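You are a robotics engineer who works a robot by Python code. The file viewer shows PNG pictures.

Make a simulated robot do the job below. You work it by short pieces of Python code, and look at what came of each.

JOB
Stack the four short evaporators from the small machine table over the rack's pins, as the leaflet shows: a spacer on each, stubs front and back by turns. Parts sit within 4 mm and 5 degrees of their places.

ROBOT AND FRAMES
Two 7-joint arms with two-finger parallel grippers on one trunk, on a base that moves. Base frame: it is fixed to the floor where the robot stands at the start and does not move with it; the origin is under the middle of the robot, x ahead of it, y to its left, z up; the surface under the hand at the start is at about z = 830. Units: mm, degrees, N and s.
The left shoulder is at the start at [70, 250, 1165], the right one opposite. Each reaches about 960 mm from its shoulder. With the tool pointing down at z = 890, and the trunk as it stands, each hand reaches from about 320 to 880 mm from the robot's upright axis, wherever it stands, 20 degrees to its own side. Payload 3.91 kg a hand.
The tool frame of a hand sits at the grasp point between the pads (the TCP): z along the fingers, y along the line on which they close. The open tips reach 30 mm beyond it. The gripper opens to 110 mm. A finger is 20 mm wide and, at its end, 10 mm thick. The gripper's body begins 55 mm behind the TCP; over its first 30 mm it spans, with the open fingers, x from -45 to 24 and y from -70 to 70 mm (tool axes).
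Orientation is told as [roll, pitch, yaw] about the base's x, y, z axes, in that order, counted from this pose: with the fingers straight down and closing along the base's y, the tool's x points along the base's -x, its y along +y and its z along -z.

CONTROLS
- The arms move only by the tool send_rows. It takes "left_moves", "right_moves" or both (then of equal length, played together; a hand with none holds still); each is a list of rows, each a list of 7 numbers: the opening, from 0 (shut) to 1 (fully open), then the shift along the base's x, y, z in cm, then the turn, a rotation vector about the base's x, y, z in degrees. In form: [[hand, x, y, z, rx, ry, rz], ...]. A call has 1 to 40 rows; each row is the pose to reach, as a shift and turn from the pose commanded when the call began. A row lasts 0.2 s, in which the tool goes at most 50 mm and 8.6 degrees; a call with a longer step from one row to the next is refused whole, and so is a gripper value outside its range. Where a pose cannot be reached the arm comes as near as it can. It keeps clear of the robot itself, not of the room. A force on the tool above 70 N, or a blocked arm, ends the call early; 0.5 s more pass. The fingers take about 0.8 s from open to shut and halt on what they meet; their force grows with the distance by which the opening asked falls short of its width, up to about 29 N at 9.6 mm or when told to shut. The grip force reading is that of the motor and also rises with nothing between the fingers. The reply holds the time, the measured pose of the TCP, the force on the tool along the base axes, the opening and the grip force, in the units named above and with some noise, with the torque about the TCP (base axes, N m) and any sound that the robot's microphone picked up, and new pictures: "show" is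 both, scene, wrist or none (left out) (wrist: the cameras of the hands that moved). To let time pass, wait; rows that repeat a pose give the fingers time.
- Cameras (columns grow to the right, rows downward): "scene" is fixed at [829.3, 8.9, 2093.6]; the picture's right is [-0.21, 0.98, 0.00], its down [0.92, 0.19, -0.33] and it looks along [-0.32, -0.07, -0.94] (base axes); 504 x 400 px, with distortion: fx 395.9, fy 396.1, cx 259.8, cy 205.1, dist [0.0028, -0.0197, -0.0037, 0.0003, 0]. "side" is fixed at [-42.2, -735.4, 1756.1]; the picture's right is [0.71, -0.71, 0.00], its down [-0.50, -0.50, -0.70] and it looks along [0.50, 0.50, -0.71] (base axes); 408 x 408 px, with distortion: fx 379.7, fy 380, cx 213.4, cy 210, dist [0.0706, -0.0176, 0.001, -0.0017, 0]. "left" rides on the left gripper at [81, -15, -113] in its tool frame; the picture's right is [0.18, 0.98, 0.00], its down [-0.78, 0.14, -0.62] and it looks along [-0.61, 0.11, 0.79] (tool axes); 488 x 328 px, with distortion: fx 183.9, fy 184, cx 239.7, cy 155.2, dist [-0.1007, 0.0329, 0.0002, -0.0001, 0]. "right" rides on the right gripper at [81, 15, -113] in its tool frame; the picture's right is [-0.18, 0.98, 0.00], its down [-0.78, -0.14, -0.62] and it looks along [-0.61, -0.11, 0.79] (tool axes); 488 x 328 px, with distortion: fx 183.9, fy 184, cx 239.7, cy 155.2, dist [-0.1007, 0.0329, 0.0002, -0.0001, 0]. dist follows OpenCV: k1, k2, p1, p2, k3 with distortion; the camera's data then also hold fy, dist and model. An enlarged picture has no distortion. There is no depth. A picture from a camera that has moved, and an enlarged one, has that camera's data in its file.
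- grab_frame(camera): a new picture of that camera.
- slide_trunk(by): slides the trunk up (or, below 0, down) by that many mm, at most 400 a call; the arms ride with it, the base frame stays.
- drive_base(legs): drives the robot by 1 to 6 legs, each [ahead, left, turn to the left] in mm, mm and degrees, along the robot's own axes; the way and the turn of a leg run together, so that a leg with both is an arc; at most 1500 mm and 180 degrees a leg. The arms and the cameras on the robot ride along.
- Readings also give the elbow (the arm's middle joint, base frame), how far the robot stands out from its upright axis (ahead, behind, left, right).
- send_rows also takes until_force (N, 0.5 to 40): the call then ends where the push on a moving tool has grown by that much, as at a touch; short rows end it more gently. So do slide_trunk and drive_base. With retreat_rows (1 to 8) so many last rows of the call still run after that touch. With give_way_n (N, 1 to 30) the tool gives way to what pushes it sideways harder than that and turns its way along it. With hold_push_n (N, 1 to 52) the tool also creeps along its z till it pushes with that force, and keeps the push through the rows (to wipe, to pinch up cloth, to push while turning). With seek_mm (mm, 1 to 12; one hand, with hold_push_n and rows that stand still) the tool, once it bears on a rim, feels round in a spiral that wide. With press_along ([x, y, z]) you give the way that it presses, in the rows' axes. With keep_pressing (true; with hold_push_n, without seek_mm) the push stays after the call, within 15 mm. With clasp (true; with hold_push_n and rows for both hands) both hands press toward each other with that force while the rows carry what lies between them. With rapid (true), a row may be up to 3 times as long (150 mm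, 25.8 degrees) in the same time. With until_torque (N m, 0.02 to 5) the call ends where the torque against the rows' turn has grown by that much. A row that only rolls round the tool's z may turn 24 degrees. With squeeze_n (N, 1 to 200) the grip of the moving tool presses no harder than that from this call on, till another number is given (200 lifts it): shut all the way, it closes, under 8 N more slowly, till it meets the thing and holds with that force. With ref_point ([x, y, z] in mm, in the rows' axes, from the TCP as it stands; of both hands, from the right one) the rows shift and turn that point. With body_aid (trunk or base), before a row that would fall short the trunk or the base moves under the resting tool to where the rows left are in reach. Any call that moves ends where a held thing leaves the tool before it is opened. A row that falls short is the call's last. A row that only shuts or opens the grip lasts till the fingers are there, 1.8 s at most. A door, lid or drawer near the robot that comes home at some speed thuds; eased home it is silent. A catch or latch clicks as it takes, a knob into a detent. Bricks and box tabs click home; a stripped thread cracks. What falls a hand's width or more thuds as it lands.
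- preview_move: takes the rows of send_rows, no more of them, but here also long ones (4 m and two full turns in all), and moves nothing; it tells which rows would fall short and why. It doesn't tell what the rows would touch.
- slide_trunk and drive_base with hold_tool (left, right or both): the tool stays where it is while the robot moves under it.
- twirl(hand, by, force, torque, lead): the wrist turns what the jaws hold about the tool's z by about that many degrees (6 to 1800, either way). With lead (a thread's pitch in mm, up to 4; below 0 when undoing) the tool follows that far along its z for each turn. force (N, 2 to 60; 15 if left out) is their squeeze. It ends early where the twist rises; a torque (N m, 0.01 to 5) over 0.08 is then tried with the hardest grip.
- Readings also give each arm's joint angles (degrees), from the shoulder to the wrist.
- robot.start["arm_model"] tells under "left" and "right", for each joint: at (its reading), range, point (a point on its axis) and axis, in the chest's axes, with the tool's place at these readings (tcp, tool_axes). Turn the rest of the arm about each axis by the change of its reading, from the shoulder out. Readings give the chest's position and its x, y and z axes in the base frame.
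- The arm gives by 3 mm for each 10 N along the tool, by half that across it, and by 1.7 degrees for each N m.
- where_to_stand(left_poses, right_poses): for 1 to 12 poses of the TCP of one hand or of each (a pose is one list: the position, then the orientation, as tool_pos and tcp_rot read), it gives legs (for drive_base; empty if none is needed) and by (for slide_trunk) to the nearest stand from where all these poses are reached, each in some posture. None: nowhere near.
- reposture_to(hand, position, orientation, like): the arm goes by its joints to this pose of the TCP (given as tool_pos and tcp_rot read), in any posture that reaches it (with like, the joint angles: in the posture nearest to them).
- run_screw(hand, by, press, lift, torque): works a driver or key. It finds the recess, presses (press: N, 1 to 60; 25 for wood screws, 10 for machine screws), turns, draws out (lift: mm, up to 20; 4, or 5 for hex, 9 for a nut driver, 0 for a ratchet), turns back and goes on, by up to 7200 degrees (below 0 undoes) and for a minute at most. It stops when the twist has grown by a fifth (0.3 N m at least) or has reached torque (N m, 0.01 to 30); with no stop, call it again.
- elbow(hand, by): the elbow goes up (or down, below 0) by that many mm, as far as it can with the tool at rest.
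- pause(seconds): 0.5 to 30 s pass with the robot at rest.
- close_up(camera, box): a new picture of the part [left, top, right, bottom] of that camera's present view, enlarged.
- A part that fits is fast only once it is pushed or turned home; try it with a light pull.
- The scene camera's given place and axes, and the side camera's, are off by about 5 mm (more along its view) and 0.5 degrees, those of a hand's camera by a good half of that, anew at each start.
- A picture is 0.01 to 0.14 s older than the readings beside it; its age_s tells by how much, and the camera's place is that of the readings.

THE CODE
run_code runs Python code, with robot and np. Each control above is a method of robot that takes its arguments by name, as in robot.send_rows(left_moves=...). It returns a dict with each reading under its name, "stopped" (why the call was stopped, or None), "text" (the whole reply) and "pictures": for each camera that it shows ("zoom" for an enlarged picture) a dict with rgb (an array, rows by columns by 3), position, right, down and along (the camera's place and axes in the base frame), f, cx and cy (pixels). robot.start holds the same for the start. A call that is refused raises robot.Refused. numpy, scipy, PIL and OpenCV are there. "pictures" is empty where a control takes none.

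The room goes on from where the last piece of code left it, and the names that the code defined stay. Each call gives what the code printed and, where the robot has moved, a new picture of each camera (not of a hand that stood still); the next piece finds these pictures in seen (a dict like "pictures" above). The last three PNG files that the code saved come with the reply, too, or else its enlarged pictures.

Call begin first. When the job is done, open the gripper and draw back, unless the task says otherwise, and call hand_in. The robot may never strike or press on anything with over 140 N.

Request:
begin()

```text
The code runs in /workdir/runs/start0.
t: 0.0
left_tool_pos: [496.0, 259.5, 1248.6]
left_tcp_rot: [0.0, 0.1, 0.0]
left_wrist_force: [-0.1, 0.0, 0.1]
left_ft_torque: [-0.03, 0.03, -0.04]
left_width: 110.0
left_gripper_force: 0.1
left_joint angles: [113.0, 49.6, -76.4, 104.3, 114.0, -115.2, 62.0]
left_elbow: [318.2, 542.6, 1276.9]
right_tool_pos: [405.0, -124.9, 1249.2]
right_tcp_rot: [0.0, 0.1, -0.1]
right_wrist_force: [0.5, -0.5, -0.4]
right_ft_torque: [-0.01, 0.01, 0.02]
right_width: 109.7
right_gripper_force: 0.1
right_joint angles: [107.1, 33.6, -62.7, 115.1, -59.0, 115.1, -88.0]
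right_elbow: [394.5, -458.0, 1277.4]
trunk travel left (down, up): [-600.0, 340.0]
robot x, y, heading: [-1.7, 0.2, 0.1]
stands out: [552.0, 290.0, 622.0, 537.0]
chest position: [4.7, 0.0, 1165.1]
chest axes: [[1.0, 0.0, -0.0036], [0.0, 1.0, -0.0005], [0.0036, 0.0005, 1.0]]
at 0 s; pictures: scene, right, left, side
```

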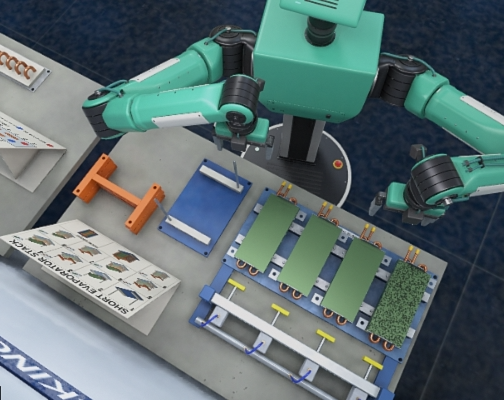

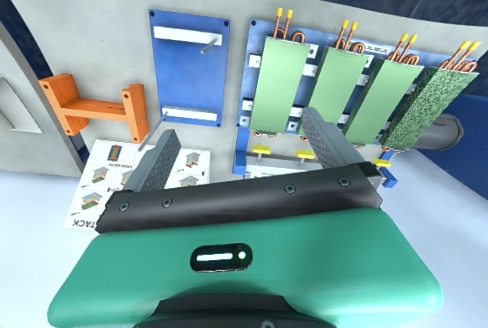

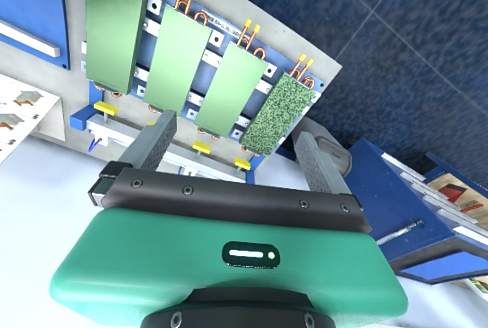

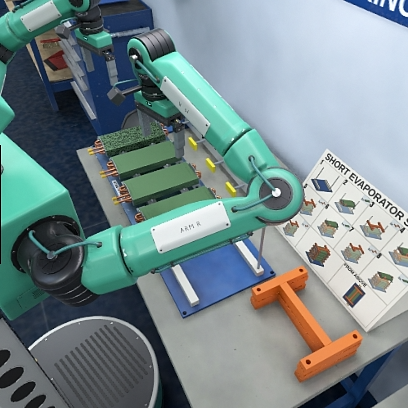

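```python
from PIL import Image
def save(p,name,scale=1):
    im=Image.fromarray(np.asarray(p['rgb']).astype(np.uint8))
    if scale!=1: im=im.resize((int(im.width*scale),int(im.height*scale)),Image.LANCZOS)
    im.save(name)
r=robot.close_up(camera='side',box=[270,140,408,340]); print(r['text']); save(r['pictures']['zoom'],'a.png')
print({k:(v if k!='rgb' else v.shape) for k,v in r['pictures']['zoom'].items()})
r=robot.close_up(camera='scene',box=[0,210,190,340]); save(r['pictures']['zoom'],'b.png')
r=robot.close_up(camera='scene',box=[190,170,450,400]); save(r['pictures']['zoom'],'c.png')
print(robot.start.keys())
print(robot.start['arm_model'])
```

```text
2.06 times; it has an f, cx and cy of its own
{'position': array([ -42.2, -735.4, 1756.1]), 'right': array([ 0.7052, -0.7091,  0.    ]), 'down': array([-0.5037, -0.501 , -0.7038]), 'along': array([ 0.499 ,  0.4963, -0.7104]), 'f': 780.8, 'cx': -20.7, 'cy': 143.4, 'age_s': 0.09, 'rgb': (408, 408, 3)}
dict_keys(['stopped', 'text', 't', 'left_tool_pos', 'left_tcp_rot', 'left_wrist_force', 'left_ft_torque', 'left_width', 'left_gripper_force', 'left_joint angles', 'left_elbow', 'right_tool_pos', 'right_tcp_rot', 'right_wrist_force', 'right_ft_torque', 'right_width', 'right_gripper_force', 'right_joint angles', 'right_elbow', 'trunk travel left (down, up)', 'robot x, y, heading', 'stands out', 'chest position', 'chest axes', 'pictures', 'arm_model'])
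{'left': {'at': [112.99, 49.62, -76.42, 104.27, 114.04, -115.21, 61.97], 'range': [[-66.0, 170.0], [-23.0, 147.0], [-147.0, 147.0], [2.0, 144.0], [-164.0, 164.0], [-115.0, 115.0], [-172.0, 172.0]], 'point': [[65.8, 173.9, 0.7], [65.8, 249.5, 0.7], [137.2, 340.8, 31.4], [315.7, 541.5, 113.0], [380.3, 458.6, 171.2], [486.7, 257.8, 279.0], [487.1, 257.8, 224.0]], 'axis': [[0.0, -1.0, -0.0005], [-0.3939, -0.0004, 0.9192], [-0.5955, -0.7616, -0.2555], [0.5473, -0.1517, -0.8231], [-0.4231, 0.7983, -0.4285], [-0.8824, -0.4704, -0.005], [-0.0058, 0.0002, 1.0]], 'slides': [False, False, False, False, False, False, False], 'tcp': [487.8, 257.7, 89.1], 'tool_axes': [[-1.0, -0.0005, -0.0058], [-0.0005, 1.0, -0.0002], [0.0058, -0.0002, -1.0]]}, 'right': {'at': [107.08, 33.61, -62.72, 115.06, -59.01, 115.09, -87.97], 'range': [[-66.0, 170.0], [-23.0, 147.0], [-147.0, 147.0], [2.0, 144.0], [-164.0, 164.0], [-115.0, 115.0], [-172.0, 172.0]], 'point': [[65.8, -174.9, 0.5], [65.8, -250.5, 0.5], [161.2, -317.0, 30.1], [390.5, -457.2, 111.0], [403.7, -353.9, 170.7], [395.0, -126.2, 277.5], [395.3, -126.2, 222.5]], 'axis': [[0.0, -1.0, -0.0005], [0.2972, 0.0004, -0.9548], [0.7952, -0.5537, 0.2472], [-0.5064, -0.382, 0.7731], [-0.0346, 0.9048, 0.4245], [-0.9994, -0.0353, -0.0061], [0.006, 0.0006, -1.0]], 'slides': [False, False, False, False, False, False, False], 'tcp': [396.1, -126.1, 87.5], 'tool_axes': [[-1.0, 0.0001, -0.006], [0.0001, 1.0, 0.0006], [0.006, 0.0006, -1.0]]}}
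at 0 s; pictures: a.png, b.png, c.png
```

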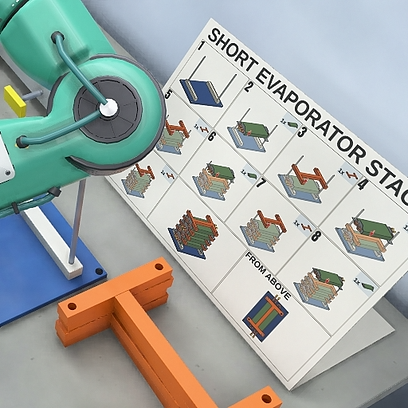

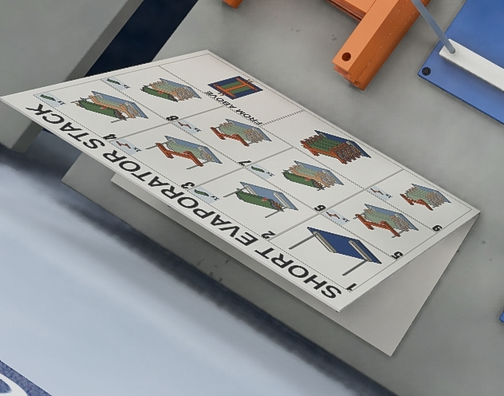

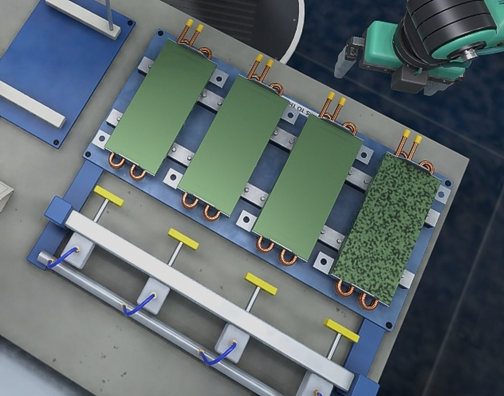

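```python
r=robot.close_up(camera='side',box=[320,155,388,223]); save(r['pictures']['zoom'],'a.png',2)
r=robot.close_up(camera='side',box=[340,200,408,268]); save(r['pictures']['zoom'],'b.png',2)
r=robot.close_up(camera='side',box=[305,235,385,315]); save(r['pictures']['zoom'],'c.png',2)
```

```text
at 0 s; pictures: a.png, b.png, c.png
```

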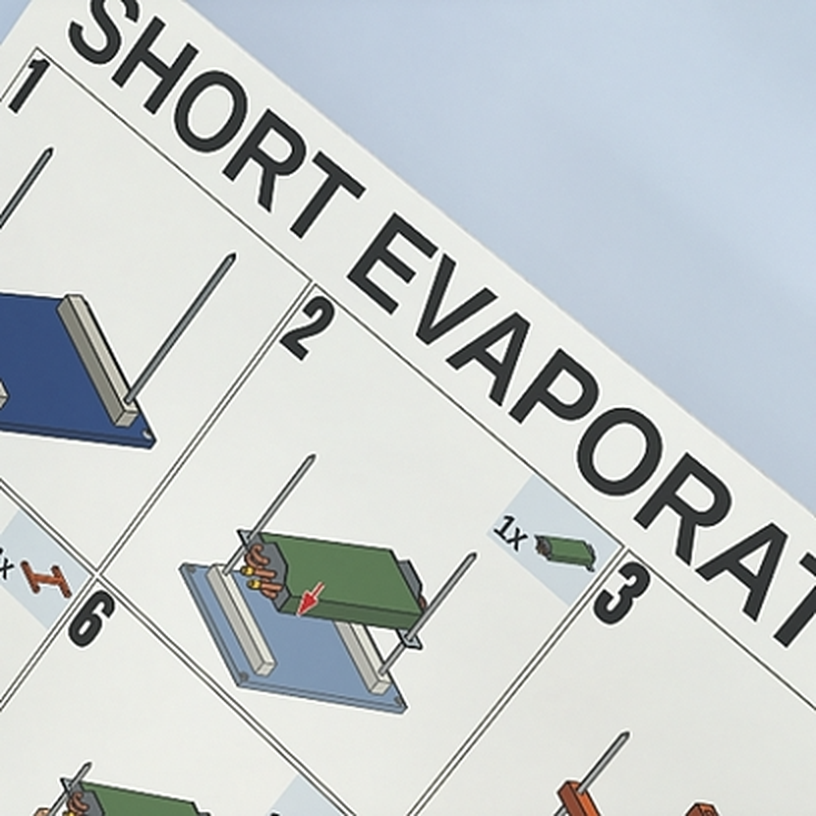

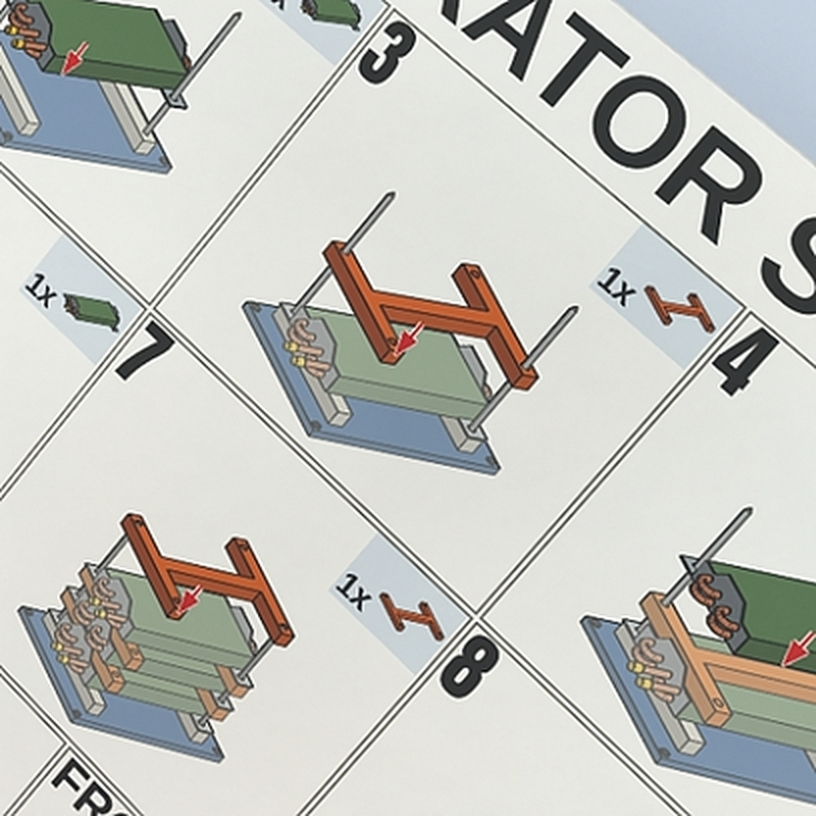

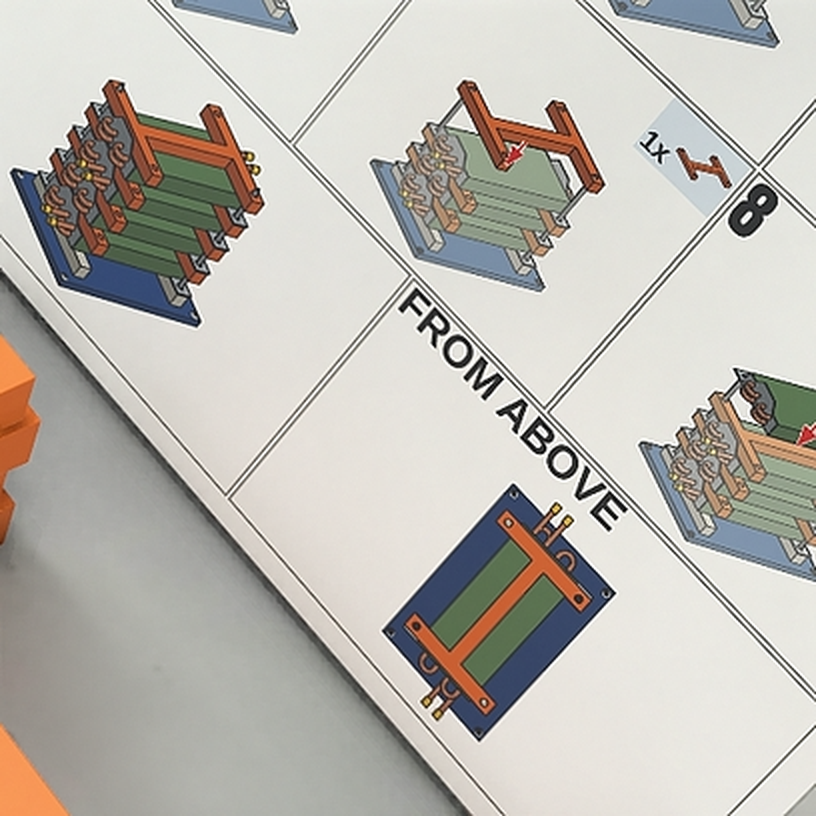

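```python
r=robot.close_up(camera='scene',box=[150,150,260,260]); save(r['pictures']['zoom'],'a.png',2)
r=robot.close_up(camera='scene',box=[65,145,175,245]); save(r['pictures']['zoom'],'b.png',2)
r=robot.close_up(camera='scene',box=[220,175,340,295]); save(r['pictures']['zoom'],'c.png',2)
```

```text
at 0 s; pictures: a.png, b.png, c.png
```

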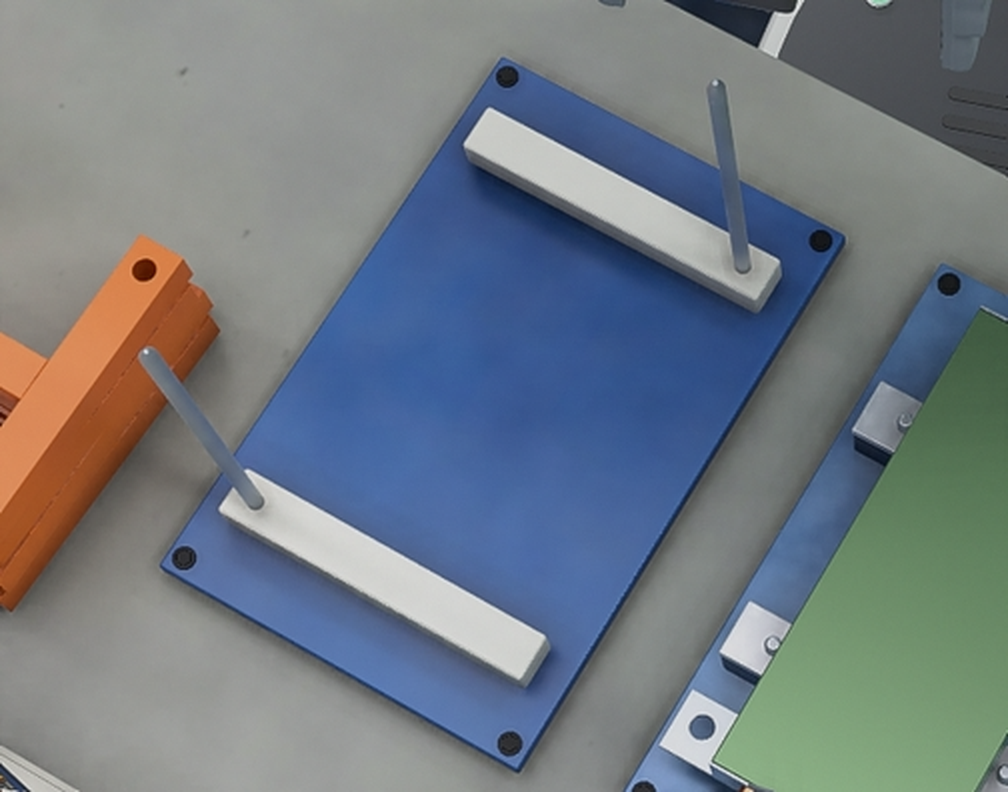

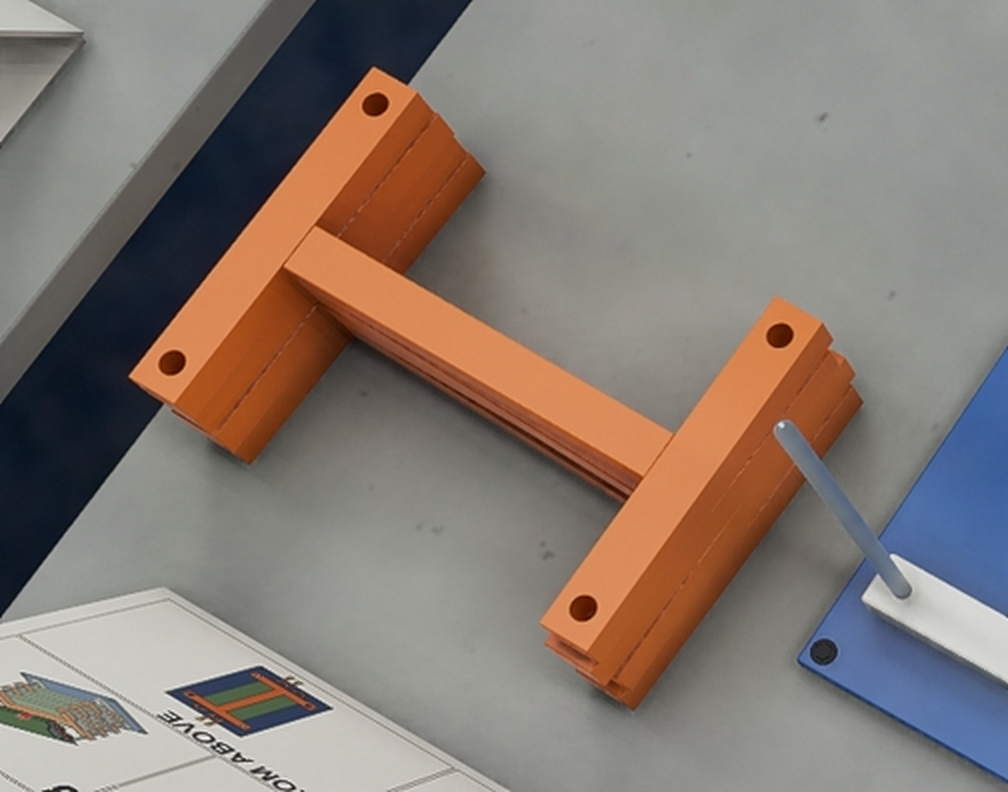

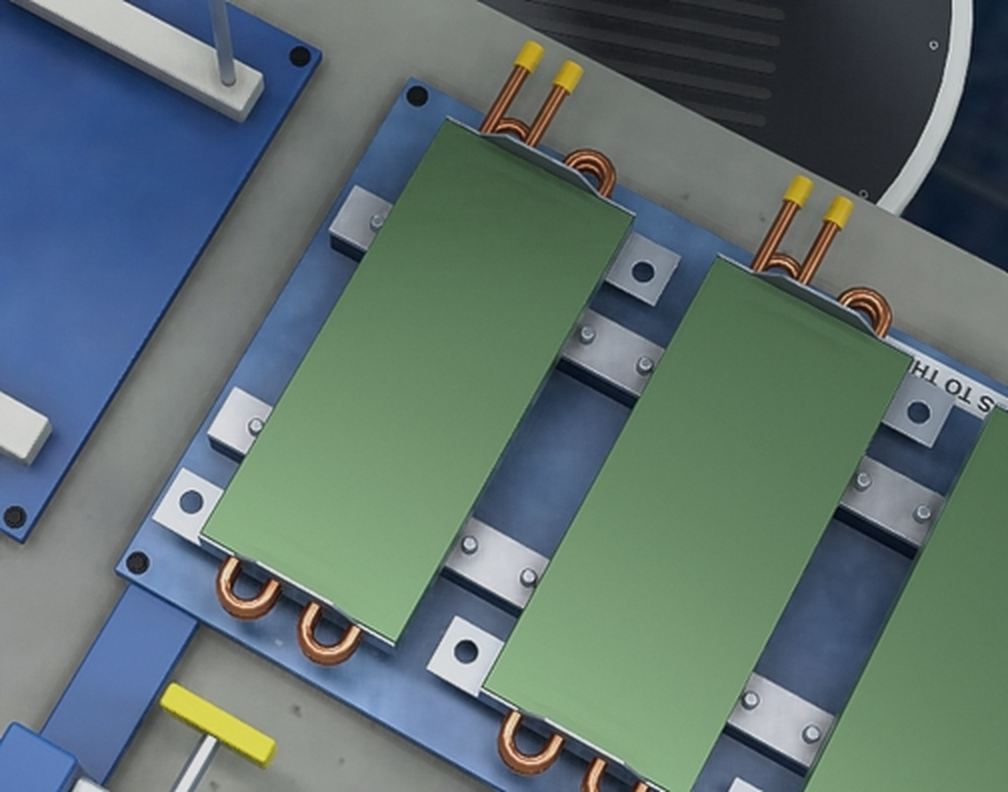

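```python
r=robot.close_up(camera='side',box=[240,255,370,385]); save(r['pictures']['zoom'],'a.png',2)
r=robot.close_up(camera='side',box=[155,205,285,325]); save(r['pictures']['zoom'],'b.png',2)
r=robot.close_up(camera='side',box=[80,110,220,240]); save(r['pictures']['zoom'],'c.png',2)
```

```text
at 0 s; pictures: a.png, b.png, c.png
```

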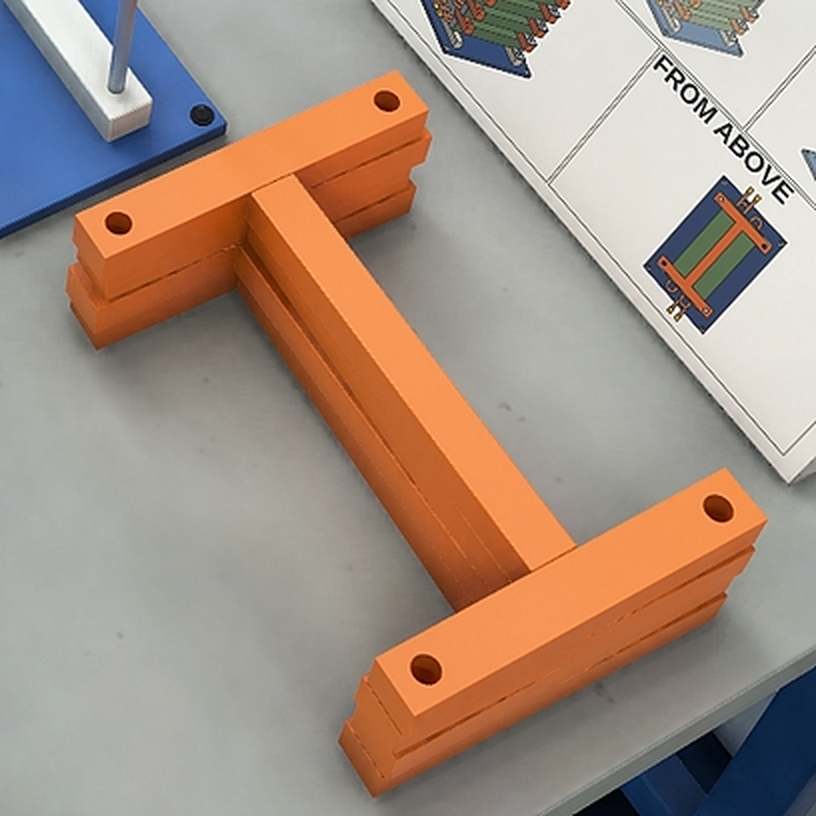

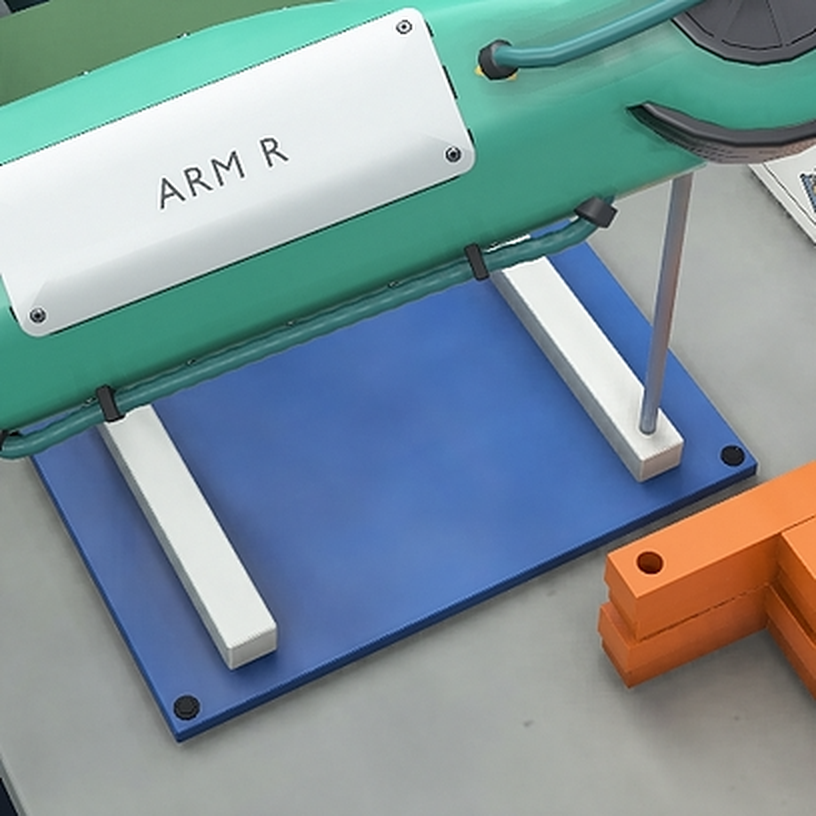

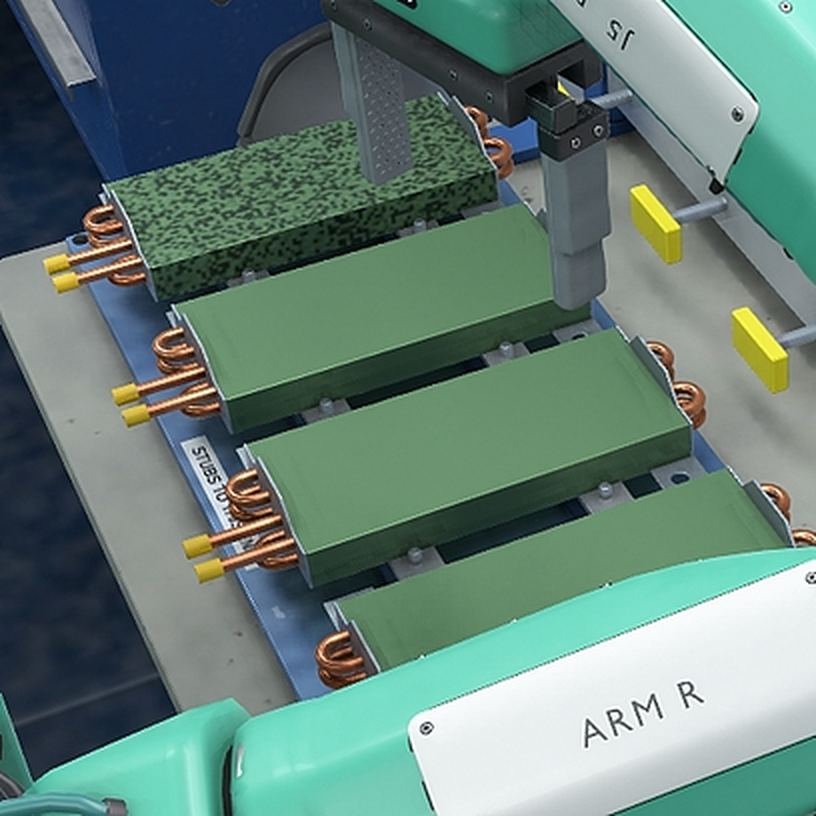

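```python
import cv2, pickle
from scipy.spatial.transform import Rotation as Rot
from scipy.optimize import least_squares
np.set_printoptions(precision=2,suppress=True,linewidth=160)
def ray(p,u,v):
    if 'dist' in p and p['dist'] is not None:
        K=np.array([[p['f'],0,p['cx']],[0,p.get('fy',p['f']),p['cy']],[0,0,1]])
        x,y=cv2.undistortPoints(np.array([[[u,v]]],float),K,np.array(p['dist'],float))[0,0]
    else:
        x=(u-p['cx'])/p['f']; y=(v-p['cy'])/p['f']
    d=np.array(p['right'])*x+np.array(p['down'])*y+np.array(p['along'])
    return np.array(p['position'],float),d/np.linalg.norm(d)
def onz(p,u,v,z):
    o,d=ray(p,u,v); return o+d*(z-o[2])/d[2]
def tri(rays):
    A=np.zeros((3,3));b=np.zeros(3)
    for o,d in rays:
        M=np.eye(3)-np.outer(d,d);A+=M;b+=M@o
    X=np.linalg.solve(A,b)
    return X,[round(float(np.linalg.norm(np.cross(X-o,d))),2) for o,d in rays]
def proj(p,X):
    v=np.array(X,float)-np.array(p['position'])
    c=np.array([v@p['right'],v@p['down'],v@p['along']])
    x,y=c[0]/c[2],c[1]/c[2]
    if 'dist' in p and p['dist'] is not None:
        k1,k2,p1,p2,k3=p['dist']; r2=x*x+y*y; s=1+k1*r2+k2*r2*r2+k3*r2**3
        x,y=x*s+2*p1*x*y+p2*(r2+2*x*x), y*s+p1*(r2+2*y*y)+2*p2*x*y
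        return np.array([p['cx']+p['f']*x,p['cy']+p.get('fy',p['f'])*y])
    return np.array([p['cx']+p['f']*x,p['cy']+p['f']*y])
def Z(cam,box): return robot.close_up(camera=cam,box=[int(b) for b in box])['pictures']['zoom']
s_rack=Z('scene',[150,150,260,260]); s_sp=Z('scene',[65,145,175,245]); s_ev=Z('scene',[220,175,340,295])
d_sp=Z('side',[240,255,370,385]); d_rack=Z('side',[155,205,285,325]); d_ev=Z('side',[80,110,220,240])
def T2(pa,a,pb,b): return tri([ray(pa,a[0]/2-.25,a[1]/2-.25),ray(pb,b[0]/2-.25,b[1]/2-.25)])
print('screw near-right',T2(s_rack,(507,76),d_rack,(186,707)))
print('screw far-right',T2(s_rack,(184,557),d_rack,(732,456)))
print('pin far base',T2(s_rack,(254,503),d_rack,(648,428)))
print('sp holes')
for a,b in [((780,335),(118,222)),((583,608),(386,100)),((375,104),(425,668)),((172,362),(718,508))]: print(T2(s_sp,a,d_sp,b))
print('ev2 far ear',T2(s_ev,(466,651),d_ev,(680,478)))
print('ev2 corner',T2(s_ev,(720,256),d_ev,(303,556)), T2(s_ev,(485,686),d_ev,(690,425)),T2(s_ev,(912,355),d_ev,(240,447)))
print({k:(v if k!='rgb' else v.shape) for k,v in robot.start['pictures']['right'].items()})
r=robot.close_up(camera='scene',box=[305,195,375,250]); save(r['pictures']['zoom'],'a.png',2)
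r=robot.close_up(camera='scene',box=[340,235,450,360]); save(r['pictures']['zoom'],'b.png',2)
r=robot.close_up(camera='scene',box=[350,140,470,240]); save(r['pictures']['zoom'],'c.png',2)
```

```text
screw near-right (array([ 275.11, -306.04,  830.7 ]), [2.71, 2.71])
screw far-right (array([ 543.02, -390.76,  831.51]), [2.92, 2.92])
pin far base (array([ 516.  , -360.51,  850.61]), [2.61, 2.61])
sp holes
(array([ 432.96, -425.29,  900.41]), [3.04, 3.04])
(array([ 561.57, -467.93,  900.89]), [3.02, 3.02])
(array([ 367.03, -624.24,  899.66]), [3.5, 3.5])
(array([ 495.5 , -666.93,  900.04]), [3.77, 3.77])
ev2 far ear (array([621.13,   8.98, 866.29]), [1.87, 1.87])
ev2 corner (array([411.  ,  92.98, 888.05]), [1.46, 1.46]) (array([639.67,  20.02, 889.96]), [2.67, 2.67]) (array([440.8 , 192.01, 889.44]), [0.14, 0.14])
{'position': array([ 323.4, -111. , 1361. ]), 'right': array([0.18, 0.98, 0.  ]), 'down': array([ 0.78, -0.14,  0.61]), 'along': array([ 0.6 , -0.11, -0.79]), 'f': 183.9, 'cx': 239.7, 'cy': 155.2, 'fy': 184.0, 'dist': array([-0.1 ,  0.03,  0.  , -0.  ,  0.  ]), 'model': 'radial', 'age_s': 0.04, 'rgb': (328, 488, 3)}
at 0 s; pictures: a.png, b.png, c.png
```

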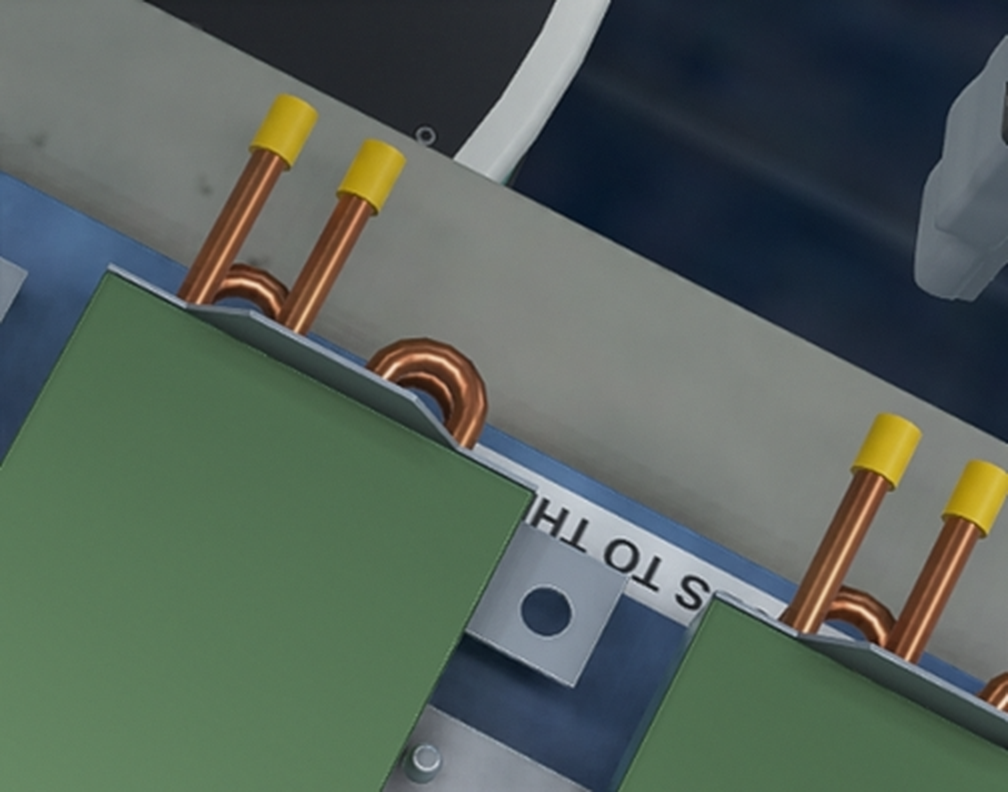

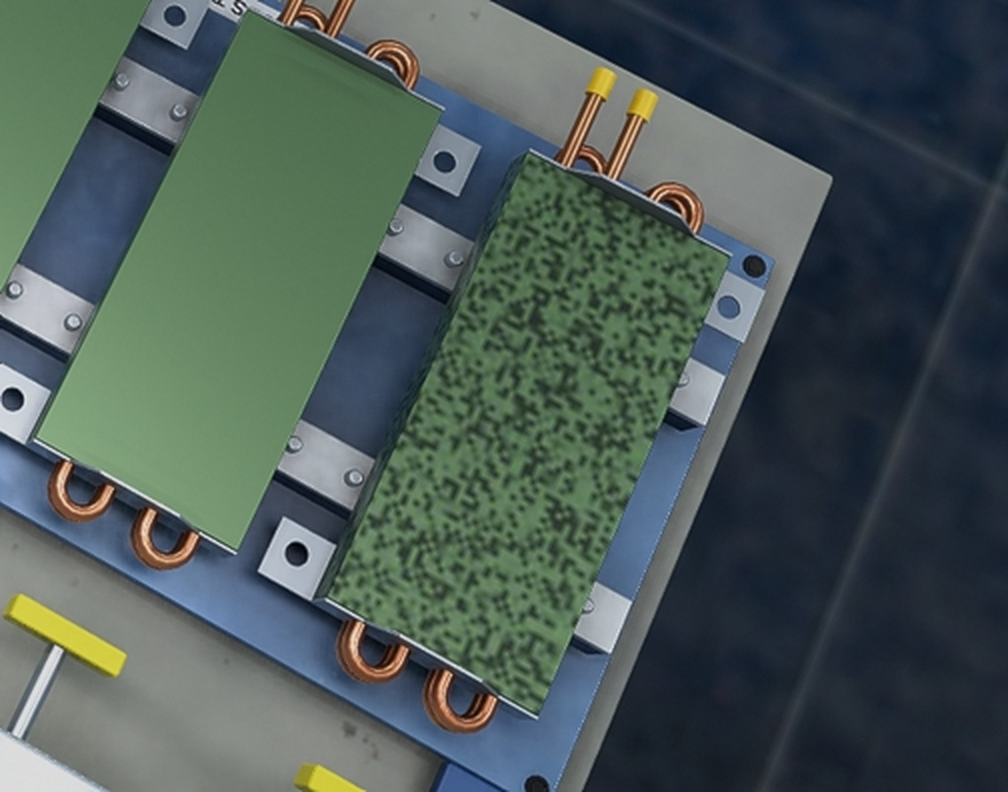

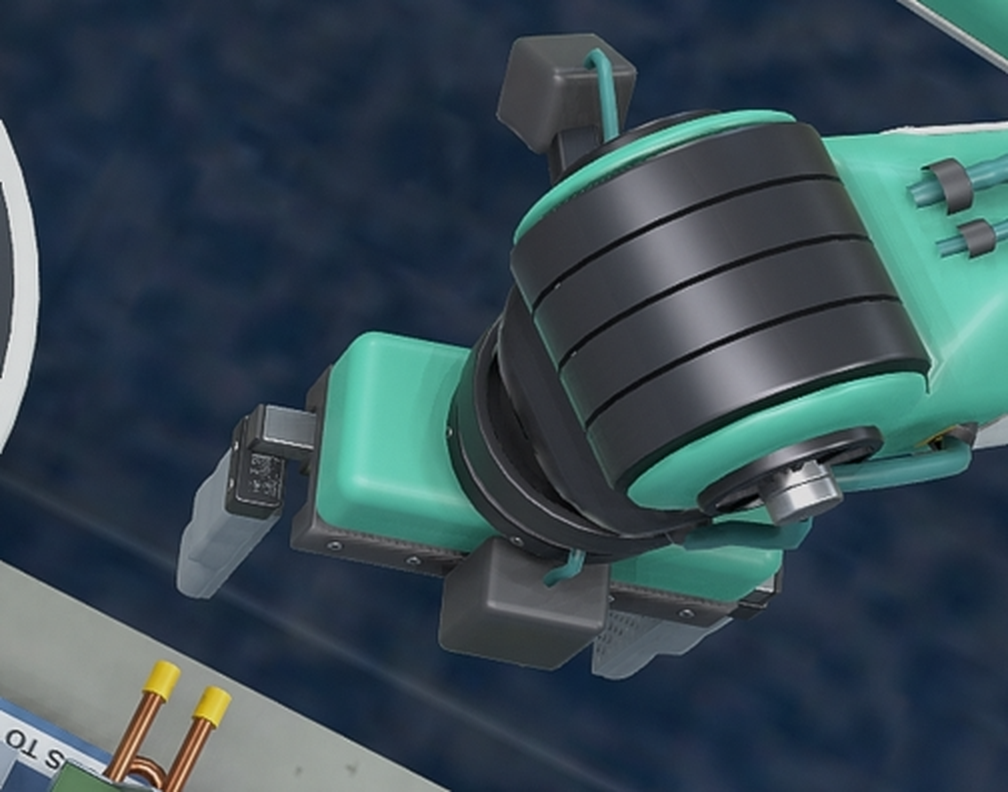

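```python
import time
def h(p,a): return ray(p,a[0]/2-.25,a[1]/2-.25)
def oz(p,a,z): return onz(p,a[0]/2-.25,a[1]/2-.25,z)
for base,tip in [((254,503),(147,350)),((742,266),(715,82))]:
    B=oz(s_rack,base,850.6); print(B, tri([h(s_rack,tip),(B,np.array([0,0,1.]))]))
for a in [(507,76),(820,240),(184,557),(509,743)]: print('screw',oz(s_rack,a,831))
for a in [(191,501),(642,272),(466,651),(918,412)]: print('ear',oz(s_ev,a,864))
for a in [(448,120),(634,215),(202,536),(395,643)]: print('corner',oz(s_ev,a,889))
s_ev2=Z('scene',[340,235,450,360])
for a in [(12,399),(443,161),(296,553),(728,307)]: print('ear',oz(s_ev2,a,864))
R0=np.diag([-1.,1,-1])
def rpy2R(rpy): return Rot.from_euler('xyz',rpy,degrees=True).as_matrix()@R0
def R2rpy(R): return Rot.from_matrix(R@R0.T).as_euler('xyz',degrees=True)
last=dict(robot.start)
def upd(r):
    for k,v in r.items():
        if k not in('pictures',): last[k]=v
    return r
def pose(hd): return np.array(last[hd+'_tool_pos'],float),rpy2R(last[hd+'_tcp_rot'])
grip={'left':1.0,'right':1.0}
def mkrows(hd,pos,R,g=None,step=30,astep=6,via=None,hold=1):
    p0,Rc=pose(hd); g=grip[hd] if g is None else g
    d=np.array(pos,float)-p0
    rv=Rot.from_matrix(R@Rc.T).as_rotvec(degrees=True) if via is None else np.array(via,float)
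    n=int(max(1,np.ceil(np.linalg.norm(d)/step),np.ceil(np.linalg.norm(rv)/astep)))
    rows=[[g,*(d*(i/n)/10),*(rv*i/n)] for i in range(1,n+1)]
    rows+= [rows[-1]]*hold
    return [[float(x) for x in r] for r in rows]
def st(hd,r=None):
    r=r or last
    print(hd,'pos',r[hd+'_tool_pos'],'rot',r[hd+'_tcp_rot'],'F',r[hd+'_wrist_force'],'T',r[hd+'_ft_torque'],'w',r[hd+'_width'],'gf',r[hd+'_gripper_force'],'\n    q',r[hd+'_joint angles'],'elbow',r[hd+'_elbow'],'stop',r.get('stopped'))
def go(hd,pos,rpy,g=None,step=30,astep=6,via=None,quiet=False,**kw):
    R=rpy2R(rpy) if np.ndim(rpy)==1 else rpy
    rows=mkrows(hd,pos,R,g,step,astep,via)
    if g is not None: grip[hd]=g
    r=upd(robot.send_rows(**{hd+'_moves':rows},**kw))
    if not quiet or r['stopped']: st(hd)
    if r['stopped'] or 'short' in r['text']: print(r['text'][:600])
    return r
def prev(hd,pos,rpy,via=None):
    R=rpy2R(rpy) if np.ndim(rpy)==1 else rpy
    r=robot.preview_move(**{hd+'_moves':mkrows(hd,pos,R,via=via,hold=0)}); print(r['text']); return r
prev('right',[430,-400,1200],[0,0,-17.5])
prev('left',[560,100,1050],[0,0,-17.5])
```

```text
[ 514.4  -358.43  850.6 ] (array([ 513.94, -358.04, 1050.75]), [0.6, 0.6])
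[ 354.78 -166.26  850.6 ] (array([ 354.88, -166.52, 1049.89]), [0.28, 0.28])
screw [ 273.3  -304.04  831.  ]
screw [ 326.51 -135.41  831.  ]
screw [ 541.16 -388.55  831.  ]
screw [ 594.81 -220.05  831.  ]
ear [ 576.02 -132.88  864.  ]
ear [417.66  59.26 864.  ]
ear [619.45  10.36 864.  ]
ear [460.42 202.81 864.  ]
corner [367.97 -49.33 889.  ]
corner [398.02  49.38 889.  ]
corner [ 596.37 -121.14  889.  ]
corner [626.85 -22.49 889.  ]
ear [666.45 152.19 864.  ]
ear [507.03 344.51 864.  ]
ear [709.44 295.54 864.  ]
ear [550.58 488.68 864.  ]
every row is in reach
every row is in reach
at 0 s; pictures: scene, side, 023_zoom.png
```

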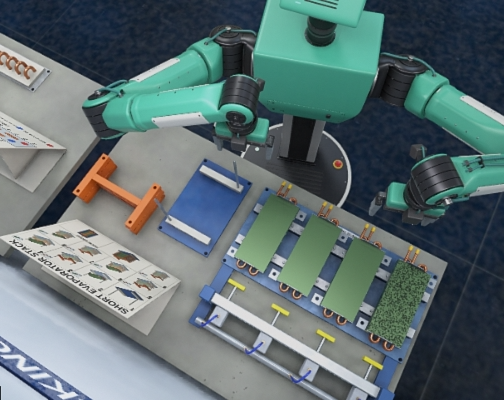

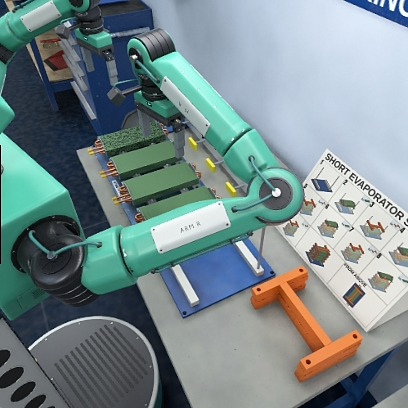

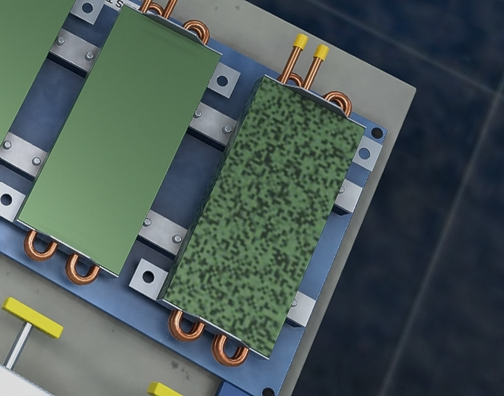

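```python
r=upd(robot.slide_trunk(by=150)); st('left'); st('right'); print(r['chest position'])
go('right',[440,-480,1160],[0,0,-17.5])
go('left',[560,140,1080],[0,0,-17.5])
print(last['chest position'])
```

```text
left pos [497.1, 258.2, 1398.3] rot [0.0, 0.2, 0.0] F [-0.5, -0.3, -0.8] T [0.01, -0.06, 0.01] w 110.0 gf 0.0 
    q [113.0, 49.7, -76.5, 104.3, 114.1, -115.2, 61.9] elbow [321.0, 543.0, 1425.4] stop None
right pos [407.0, -125.0, 1398.8] rot [0.0, 0.2, -0.1] F [-0.2, 1.0, -1.1] T [-0.04, -0.01, 0.02] w 109.7 gf 0.1 
    q [107.0, 33.6, -62.7, 115.1, -59.0, 115.1, -87.9] elbow [393.6, -457.4, 1423.8] stop None
[5.6, 0.9, 1314.6]
right pos [438.5, -483.0, 1164.5] rot [0.1, 0.3, -17.3] F [0.2, 0.1, -0.4] T [-0.01, -0.03, -0.01] w 109.7 gf 0.0 
    q [94.1, 87.6, -87.6, 117.5, -86.8, 95.6, -132.7] elbow [106.9, -646.7, 1319.5] stop None
left pos [556.9, 141.7, 1083.0] rot [0.1, 0.2, -17.5] F [-0.2, -0.8, -0.1] T [-0.03, -0.03, 0.01] w 110.0 gf 0.0 
    q [92.4, 37.3, -99.2, 105.9, 89.7, -82.0, 51.0] elbow [401.4, 477.2, 1325.3] stop None
[4.4, -1.8, 1315.5]
at 10 s; pictures: scene, right, left, side
```

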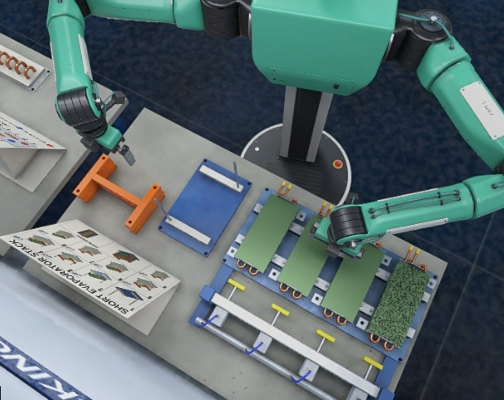

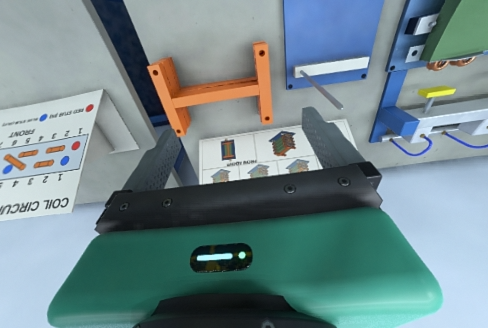

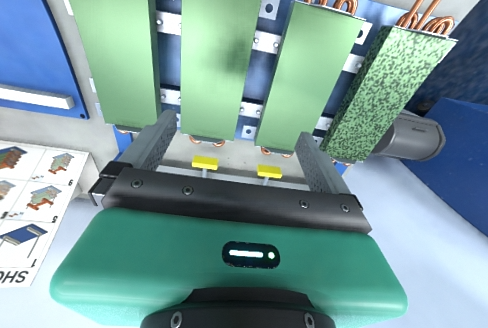

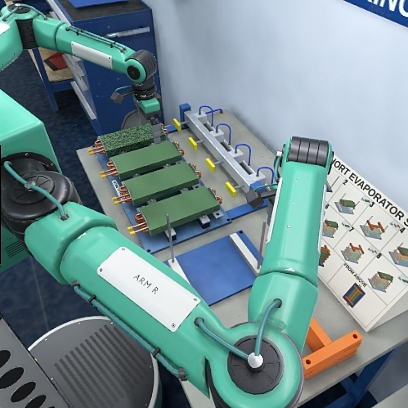

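```python
from scipy import ndimage as ndi
CAL={c:np.zeros(6) for c in['left','right','scene','side']}
def corr(p,c):
    Rn=np.array([p['right'],p['down'],p['along']],float).T
    u,_,vt=np.linalg.svd(Rn);Rn=u@vt
    Rr=Rn@Rot.from_rotvec(c[3:],degrees=True).as_matrix()
    q=dict(p);q['position']=np.array(p['position'],float)+Rn@c[:3];q['right'],q['down'],q['along']=Rr.T
    return q
def projN(p,X):
    v=np.asarray(X,float)-np.array(p['position'])
    c=v@np.array([p['right'],p['down'],p['along']]).T
    return np.stack([p['cx']+p['f']*c[...,0]/c[...,2],p['cy']+p['f']*c[...,1]/c[...,2]],-1)
SZ={'left':(488,328),'right':(488,328),'scene':(504,400),'side':(408,408)}
def zoom_at(cam,X,full=None,mag=6):
    full=full or robot.grab_frame(camera=cam)['pictures'][cam]
    fc=corr(full,CAL[cam])
    v=np.array(X)-fc['position']
    if v@fc['along']<0.3*np.linalg.norm(v): return None
    u,v=proj(fc,X);W,H=SZ[cam]
    if not(3<u<W-3 and 3<v<H-3): return None
    w,hh=int(W/mag)+1,int(H/mag)+1
    l=int(np.clip(u-w/2,0,W-w));t=int(np.clip(v-hh/2,0,H-hh))
    p=Z(cam,[l,t,l+w,t+hh]);p['cam']=cam
    return p
def rect(p,X,half=16,res=0.125,ax=None):
    n=int(half/res);g=np.arange(-n,n+1)*res
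    a,b=np.meshgrid(g,g)
    e1,e2=(np.array([0,1.,0]),np.array([1.,0,0])) if ax is None else ax
    P=np.array(X,float)+a[...,None]*e1+b[...,None]*e2
    uv=projN(p,P).astype(np.float32)
    return cv2.remap(np.asarray(p['rgb']).astype(np.uint8),uv[...,0],uv[...,1],cv2.INTER_CUBIC,borderMode=cv2.BORDER_REPLICATE),n,res,e1,e2
def findcirc(p,X,rad,search=8,half=16):
    pc=corr(p,CAL[p['cam']])
    im,n,res,e1,e2=rect(pc,X,half)
    f=cv2.GaussianBlur(im.astype(np.float32),(0,0),1.5)
    gray=f.sum(2)
    gx=ndi.sobel(gray,1)/8;gy=ndi.sobel(gray,0)/8
    m=np.hypot(gx,gy);s=np.minimum(m,np.percentile(m,95))/(m+1e-6);gx*=s;gy*=s
    best=None
    for rr in [rad*.9,rad,rad*1.1]:
        k=int(rr/res)+5;yy,xx=np.mgrid[-k:k+1,-k:k+1];d=np.hypot(xx,yy)+1e-6
        w=np.exp(-(d-rr/res)**2/(2*1.5**2));w/=w.sum()
        sc=cv2.filter2D(gx,-1,(w*xx/d).astype(np.float32))+cv2.filter2D(gy,-1,(w*yy/d).astype(np.float32))
        yy,xx=np.mgrid[-n:n+1,-n:n+1];sc[np.hypot(xx,yy)*res>search]=-1e9
        i=np.unravel_index(sc.argmax(),sc.shape)
        if best is None or sc[i]>best[0]: best=(sc[i],i[1],i[0],rr/res)
    c=np.array(best[1:],float)
    th=np.linspace(0,2*np.pi,72,endpoint=False)
    for it in range(2):
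        rs=c[2]+np.arange(-7,7.1,.25)
        xs=c[0]+np.outer(np.cos(th),rs);ys=c[1]+np.outer(np.sin(th),rs)
        pr=np.stack([ndi.map_coordinates(f[...,k],[ys,xs],order=1,mode='nearest') for k in range(3)],-1)
        g=np.linalg.norm(ndi.gaussian_filter1d(pr,3,axis=1,order=1),axis=2)
        j=g.argmax(1);ex=xs[np.arange(72),j];ey=ys[np.arange(72),j]
        o=least_squares(lambda c:np.hypot(ex-c[0],ey-c[1])-c[2],c,loss='cauchy',f_scale=1.0);c=o.x
    err=np.median(np.abs(o.fun))*res; inl=np.mean(np.abs(o.fun)*res<0.3)
    P=np.array(X,float)+(c[0]-n)*res*e1+(c[1]-n)*res*e2
    uv=projN(pc,P)
    vis=im.copy();cv2.circle(vis,(int(c[0]*16),int(c[1]*16)),int(c[2]*16),(255,0,0),1,cv2.LINE_AA,4)
    return dict(P=P,uv=uv,r=c[2]*res,err=err,inl=inl,vis=vis,p={k:v for k,v in p.items() if k!='rgb'},cam=p['cam'])
def sheet(ims,name,cols=6,size=170,labels=None):
    if not ims: return
    rows=(len(ims)+cols-1)//cols;S=np.zeros((rows*size,min(cols,len(ims))*size,3),np.uint8)
    for i,im in enumerate(ims):
        t=cv2.resize(im,(size,size),interpolation=cv2.INTER_AREA)
        if labels: cv2.putText(t,labels[i],(2,12),0,0.42,(255,255,0),1,cv2.LINE_AA)
        S[i//cols*size:(i//cols+1)*size,i%cols*size:(i%cols+1)*size]=t
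    Image.fromarray(S).save(name)
F={'sNR':([273.3,-304,831],5),'sNL':([326.5,-135.4,831],5),'sFR':([541.2,-388.6,831],5),'sFL':([594.8,-220,831],5),
 'h1':([431.5,-423.3,900],5),'h2':([560,-466,900],5),'h3':([365.5,-622,900],5),'h4':([494,-665,900],5),
 'e1F':([576,-132.9,864],6),'e1N':([417.7,59.3,864],6),'e2F':([619.5,10.4,864],6),'e2N':([460.4,202.8,864],6),
 'e3F':([666.5,152.2,864],6),'e3N':([507,344.5,864],6),'e4F':([709.4,295.5,864],6),'e4N':([550.6,488.7,864],6)}
OBS=[]
def observe(cam,names,tag,search=8):
    full=robot.grab_frame(camera=cam)['pictures'][cam];out=[]
    for nme in names:
        X,rad=F[nme]
        if cam in('left','right'):
            u,v=proj(corr(full,CAL[cam]),X)
            if v>185: continue
        p=zoom_at(cam,X,full)
        if p is None: continue
        o=findcirc(p,X,rad,search);o['name']=nme;o['tag']=tag;out.append(o)
    return out
def show(os,name,pr=True):
    sheet([o['vis'] for o in os],name,labels=[f"{i} {o['name']} {o['tag']} {o['inl']:.2f}" for i,o in enumerate(os)])
    if pr:
        for i,o in enumerate(os): print(i,o['cam'],o['name'],o['tag'],o['P'],'r %.2f err %.2f inl %.2f'%(o['r'],o['err'],o['inl']))
t=time.time()
os_=observe('right',F,'r0')+observe('left',F,'l0')+observe('scene',F,'sc')
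show(os_,'a.png');print(time.time()-t)
p=Z('right',[195,115,360,190]);Image.fromarray(p['rgb'][::-1,::-1].astype(np.uint8)).resize((976,656),Image.LANCZOS).save('b.png')
```

```text
0 right sFR r0 [ 540.92 -396.98  831.  ] r 4.63 err 0.13 inl 0.62
1 right sFL r0 [ 595.12 -227.    831.  ] r 5.28 err 0.28 inl 0.53
2 right h1 r0 [ 429.96 -431.93  900.  ] r 5.12 err 0.13 inl 0.76
3 right h2 r0 [ 558.77 -475.34  900.  ] r 4.93 err 0.23 inl 0.57
4 right h3 r0 [ 363.06 -630.23  900.  ] r 3.93 err 0.32 inl 0.49
5 right h4 r0 [ 498.63 -661.5   900.  ] r 4.42 err 0.24 inl 0.61
6 right e1F r0 [ 577.31 -141.47  864.  ] r 5.91 err 0.09 inl 0.90
7 left sFL l0 [ 597.7  -224.02  831.  ] r 5.92 err 0.12 inl 0.90
8 left e1F l0 [ 579.79 -137.55  864.  ] r 5.41 err 0.25 inl 0.57
9 left e2F l0 [623.23   5.03 864.  ] r 5.64 err 0.10 inl 0.68
10 left e2N l0 [465.56 197.19 864.  ] r 5.62 err 0.03 inl 1.00
11 left e3F l0 [670.48 146.26 864.  ] r 5.57 err 0.03 inl 1.00
12 left e3N l0 [512.8  338.87 864.  ] r 5.76 err 0.10 inl 0.71
13 left e4F l0 [714.17 288.76 864.  ] r 5.64 err 0.16 inl 0.65
14 left e4N l0 [555.16 488.58 864.  ] r 5.30 err 0.30 inl 0.50
15 scene sNR sc [ 273.63 -303.72  831.  ] r 5.77 err 0.08 inl 1.00
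16 scene sNL sc [ 326.78 -134.9   831.  ] r 5.75 err 0.06 inl 1.00
17 scene sFR sc [ 541.49 -388.26  831.  ] r 5.79 err 0.06 inl 1.00
18 scene sFL sc [ 594.86 -219.57  831.  ] r 5.72 err 0.06 inl 1.00
19 scene h1 sc [ 431.13 -423.03  900.  ] r 5.54 err 0.03 inl 1.00
20 scene h2 sc [ 559.51 -465.57  900.  ] r 5.57 err 0.02 inl 1.00
21 scene h3 sc [ 365.61 -620.8   900.  ] r 5.54 err 0.03 inl 1.00
22 scene h4 sc [ 493.85 -663.28  900.  ] r 5.54 err 0.03 inl 1.00
23 scene e1F sc [ 576.4  -132.53  864.  ] r 5.76 err 0.03 inl 1.00
24 scene e1N sc [417.5   59.78 864.  ] r 5.55 err 0.03 inl 1.00
25 scene e2F sc [619.52  10.52 864.  ] r 5.72 err 0.03 inl 1.00
26 scene e2N sc [459.1  198.99 864.  ] r 5.33 err 0.29 inl 0.53
27 scene e3F sc [666.37 152.38 864.  ] r 5.71 err 0.03 inl 1.00
28 scene e3N sc [507.32 345.34 864.  ] r 5.57 err 0.03 inl 1.00
29 scene e4F sc [709.65 295.97 864.  ] r 5.66 err 0.04 inl 1.00
30 scene e4N sc [550.57 489.06 864.  ] r 5.67 err 0.03 inl 1.00
23.82661271095276
at 10 s; pictures: a.png, b.png
```

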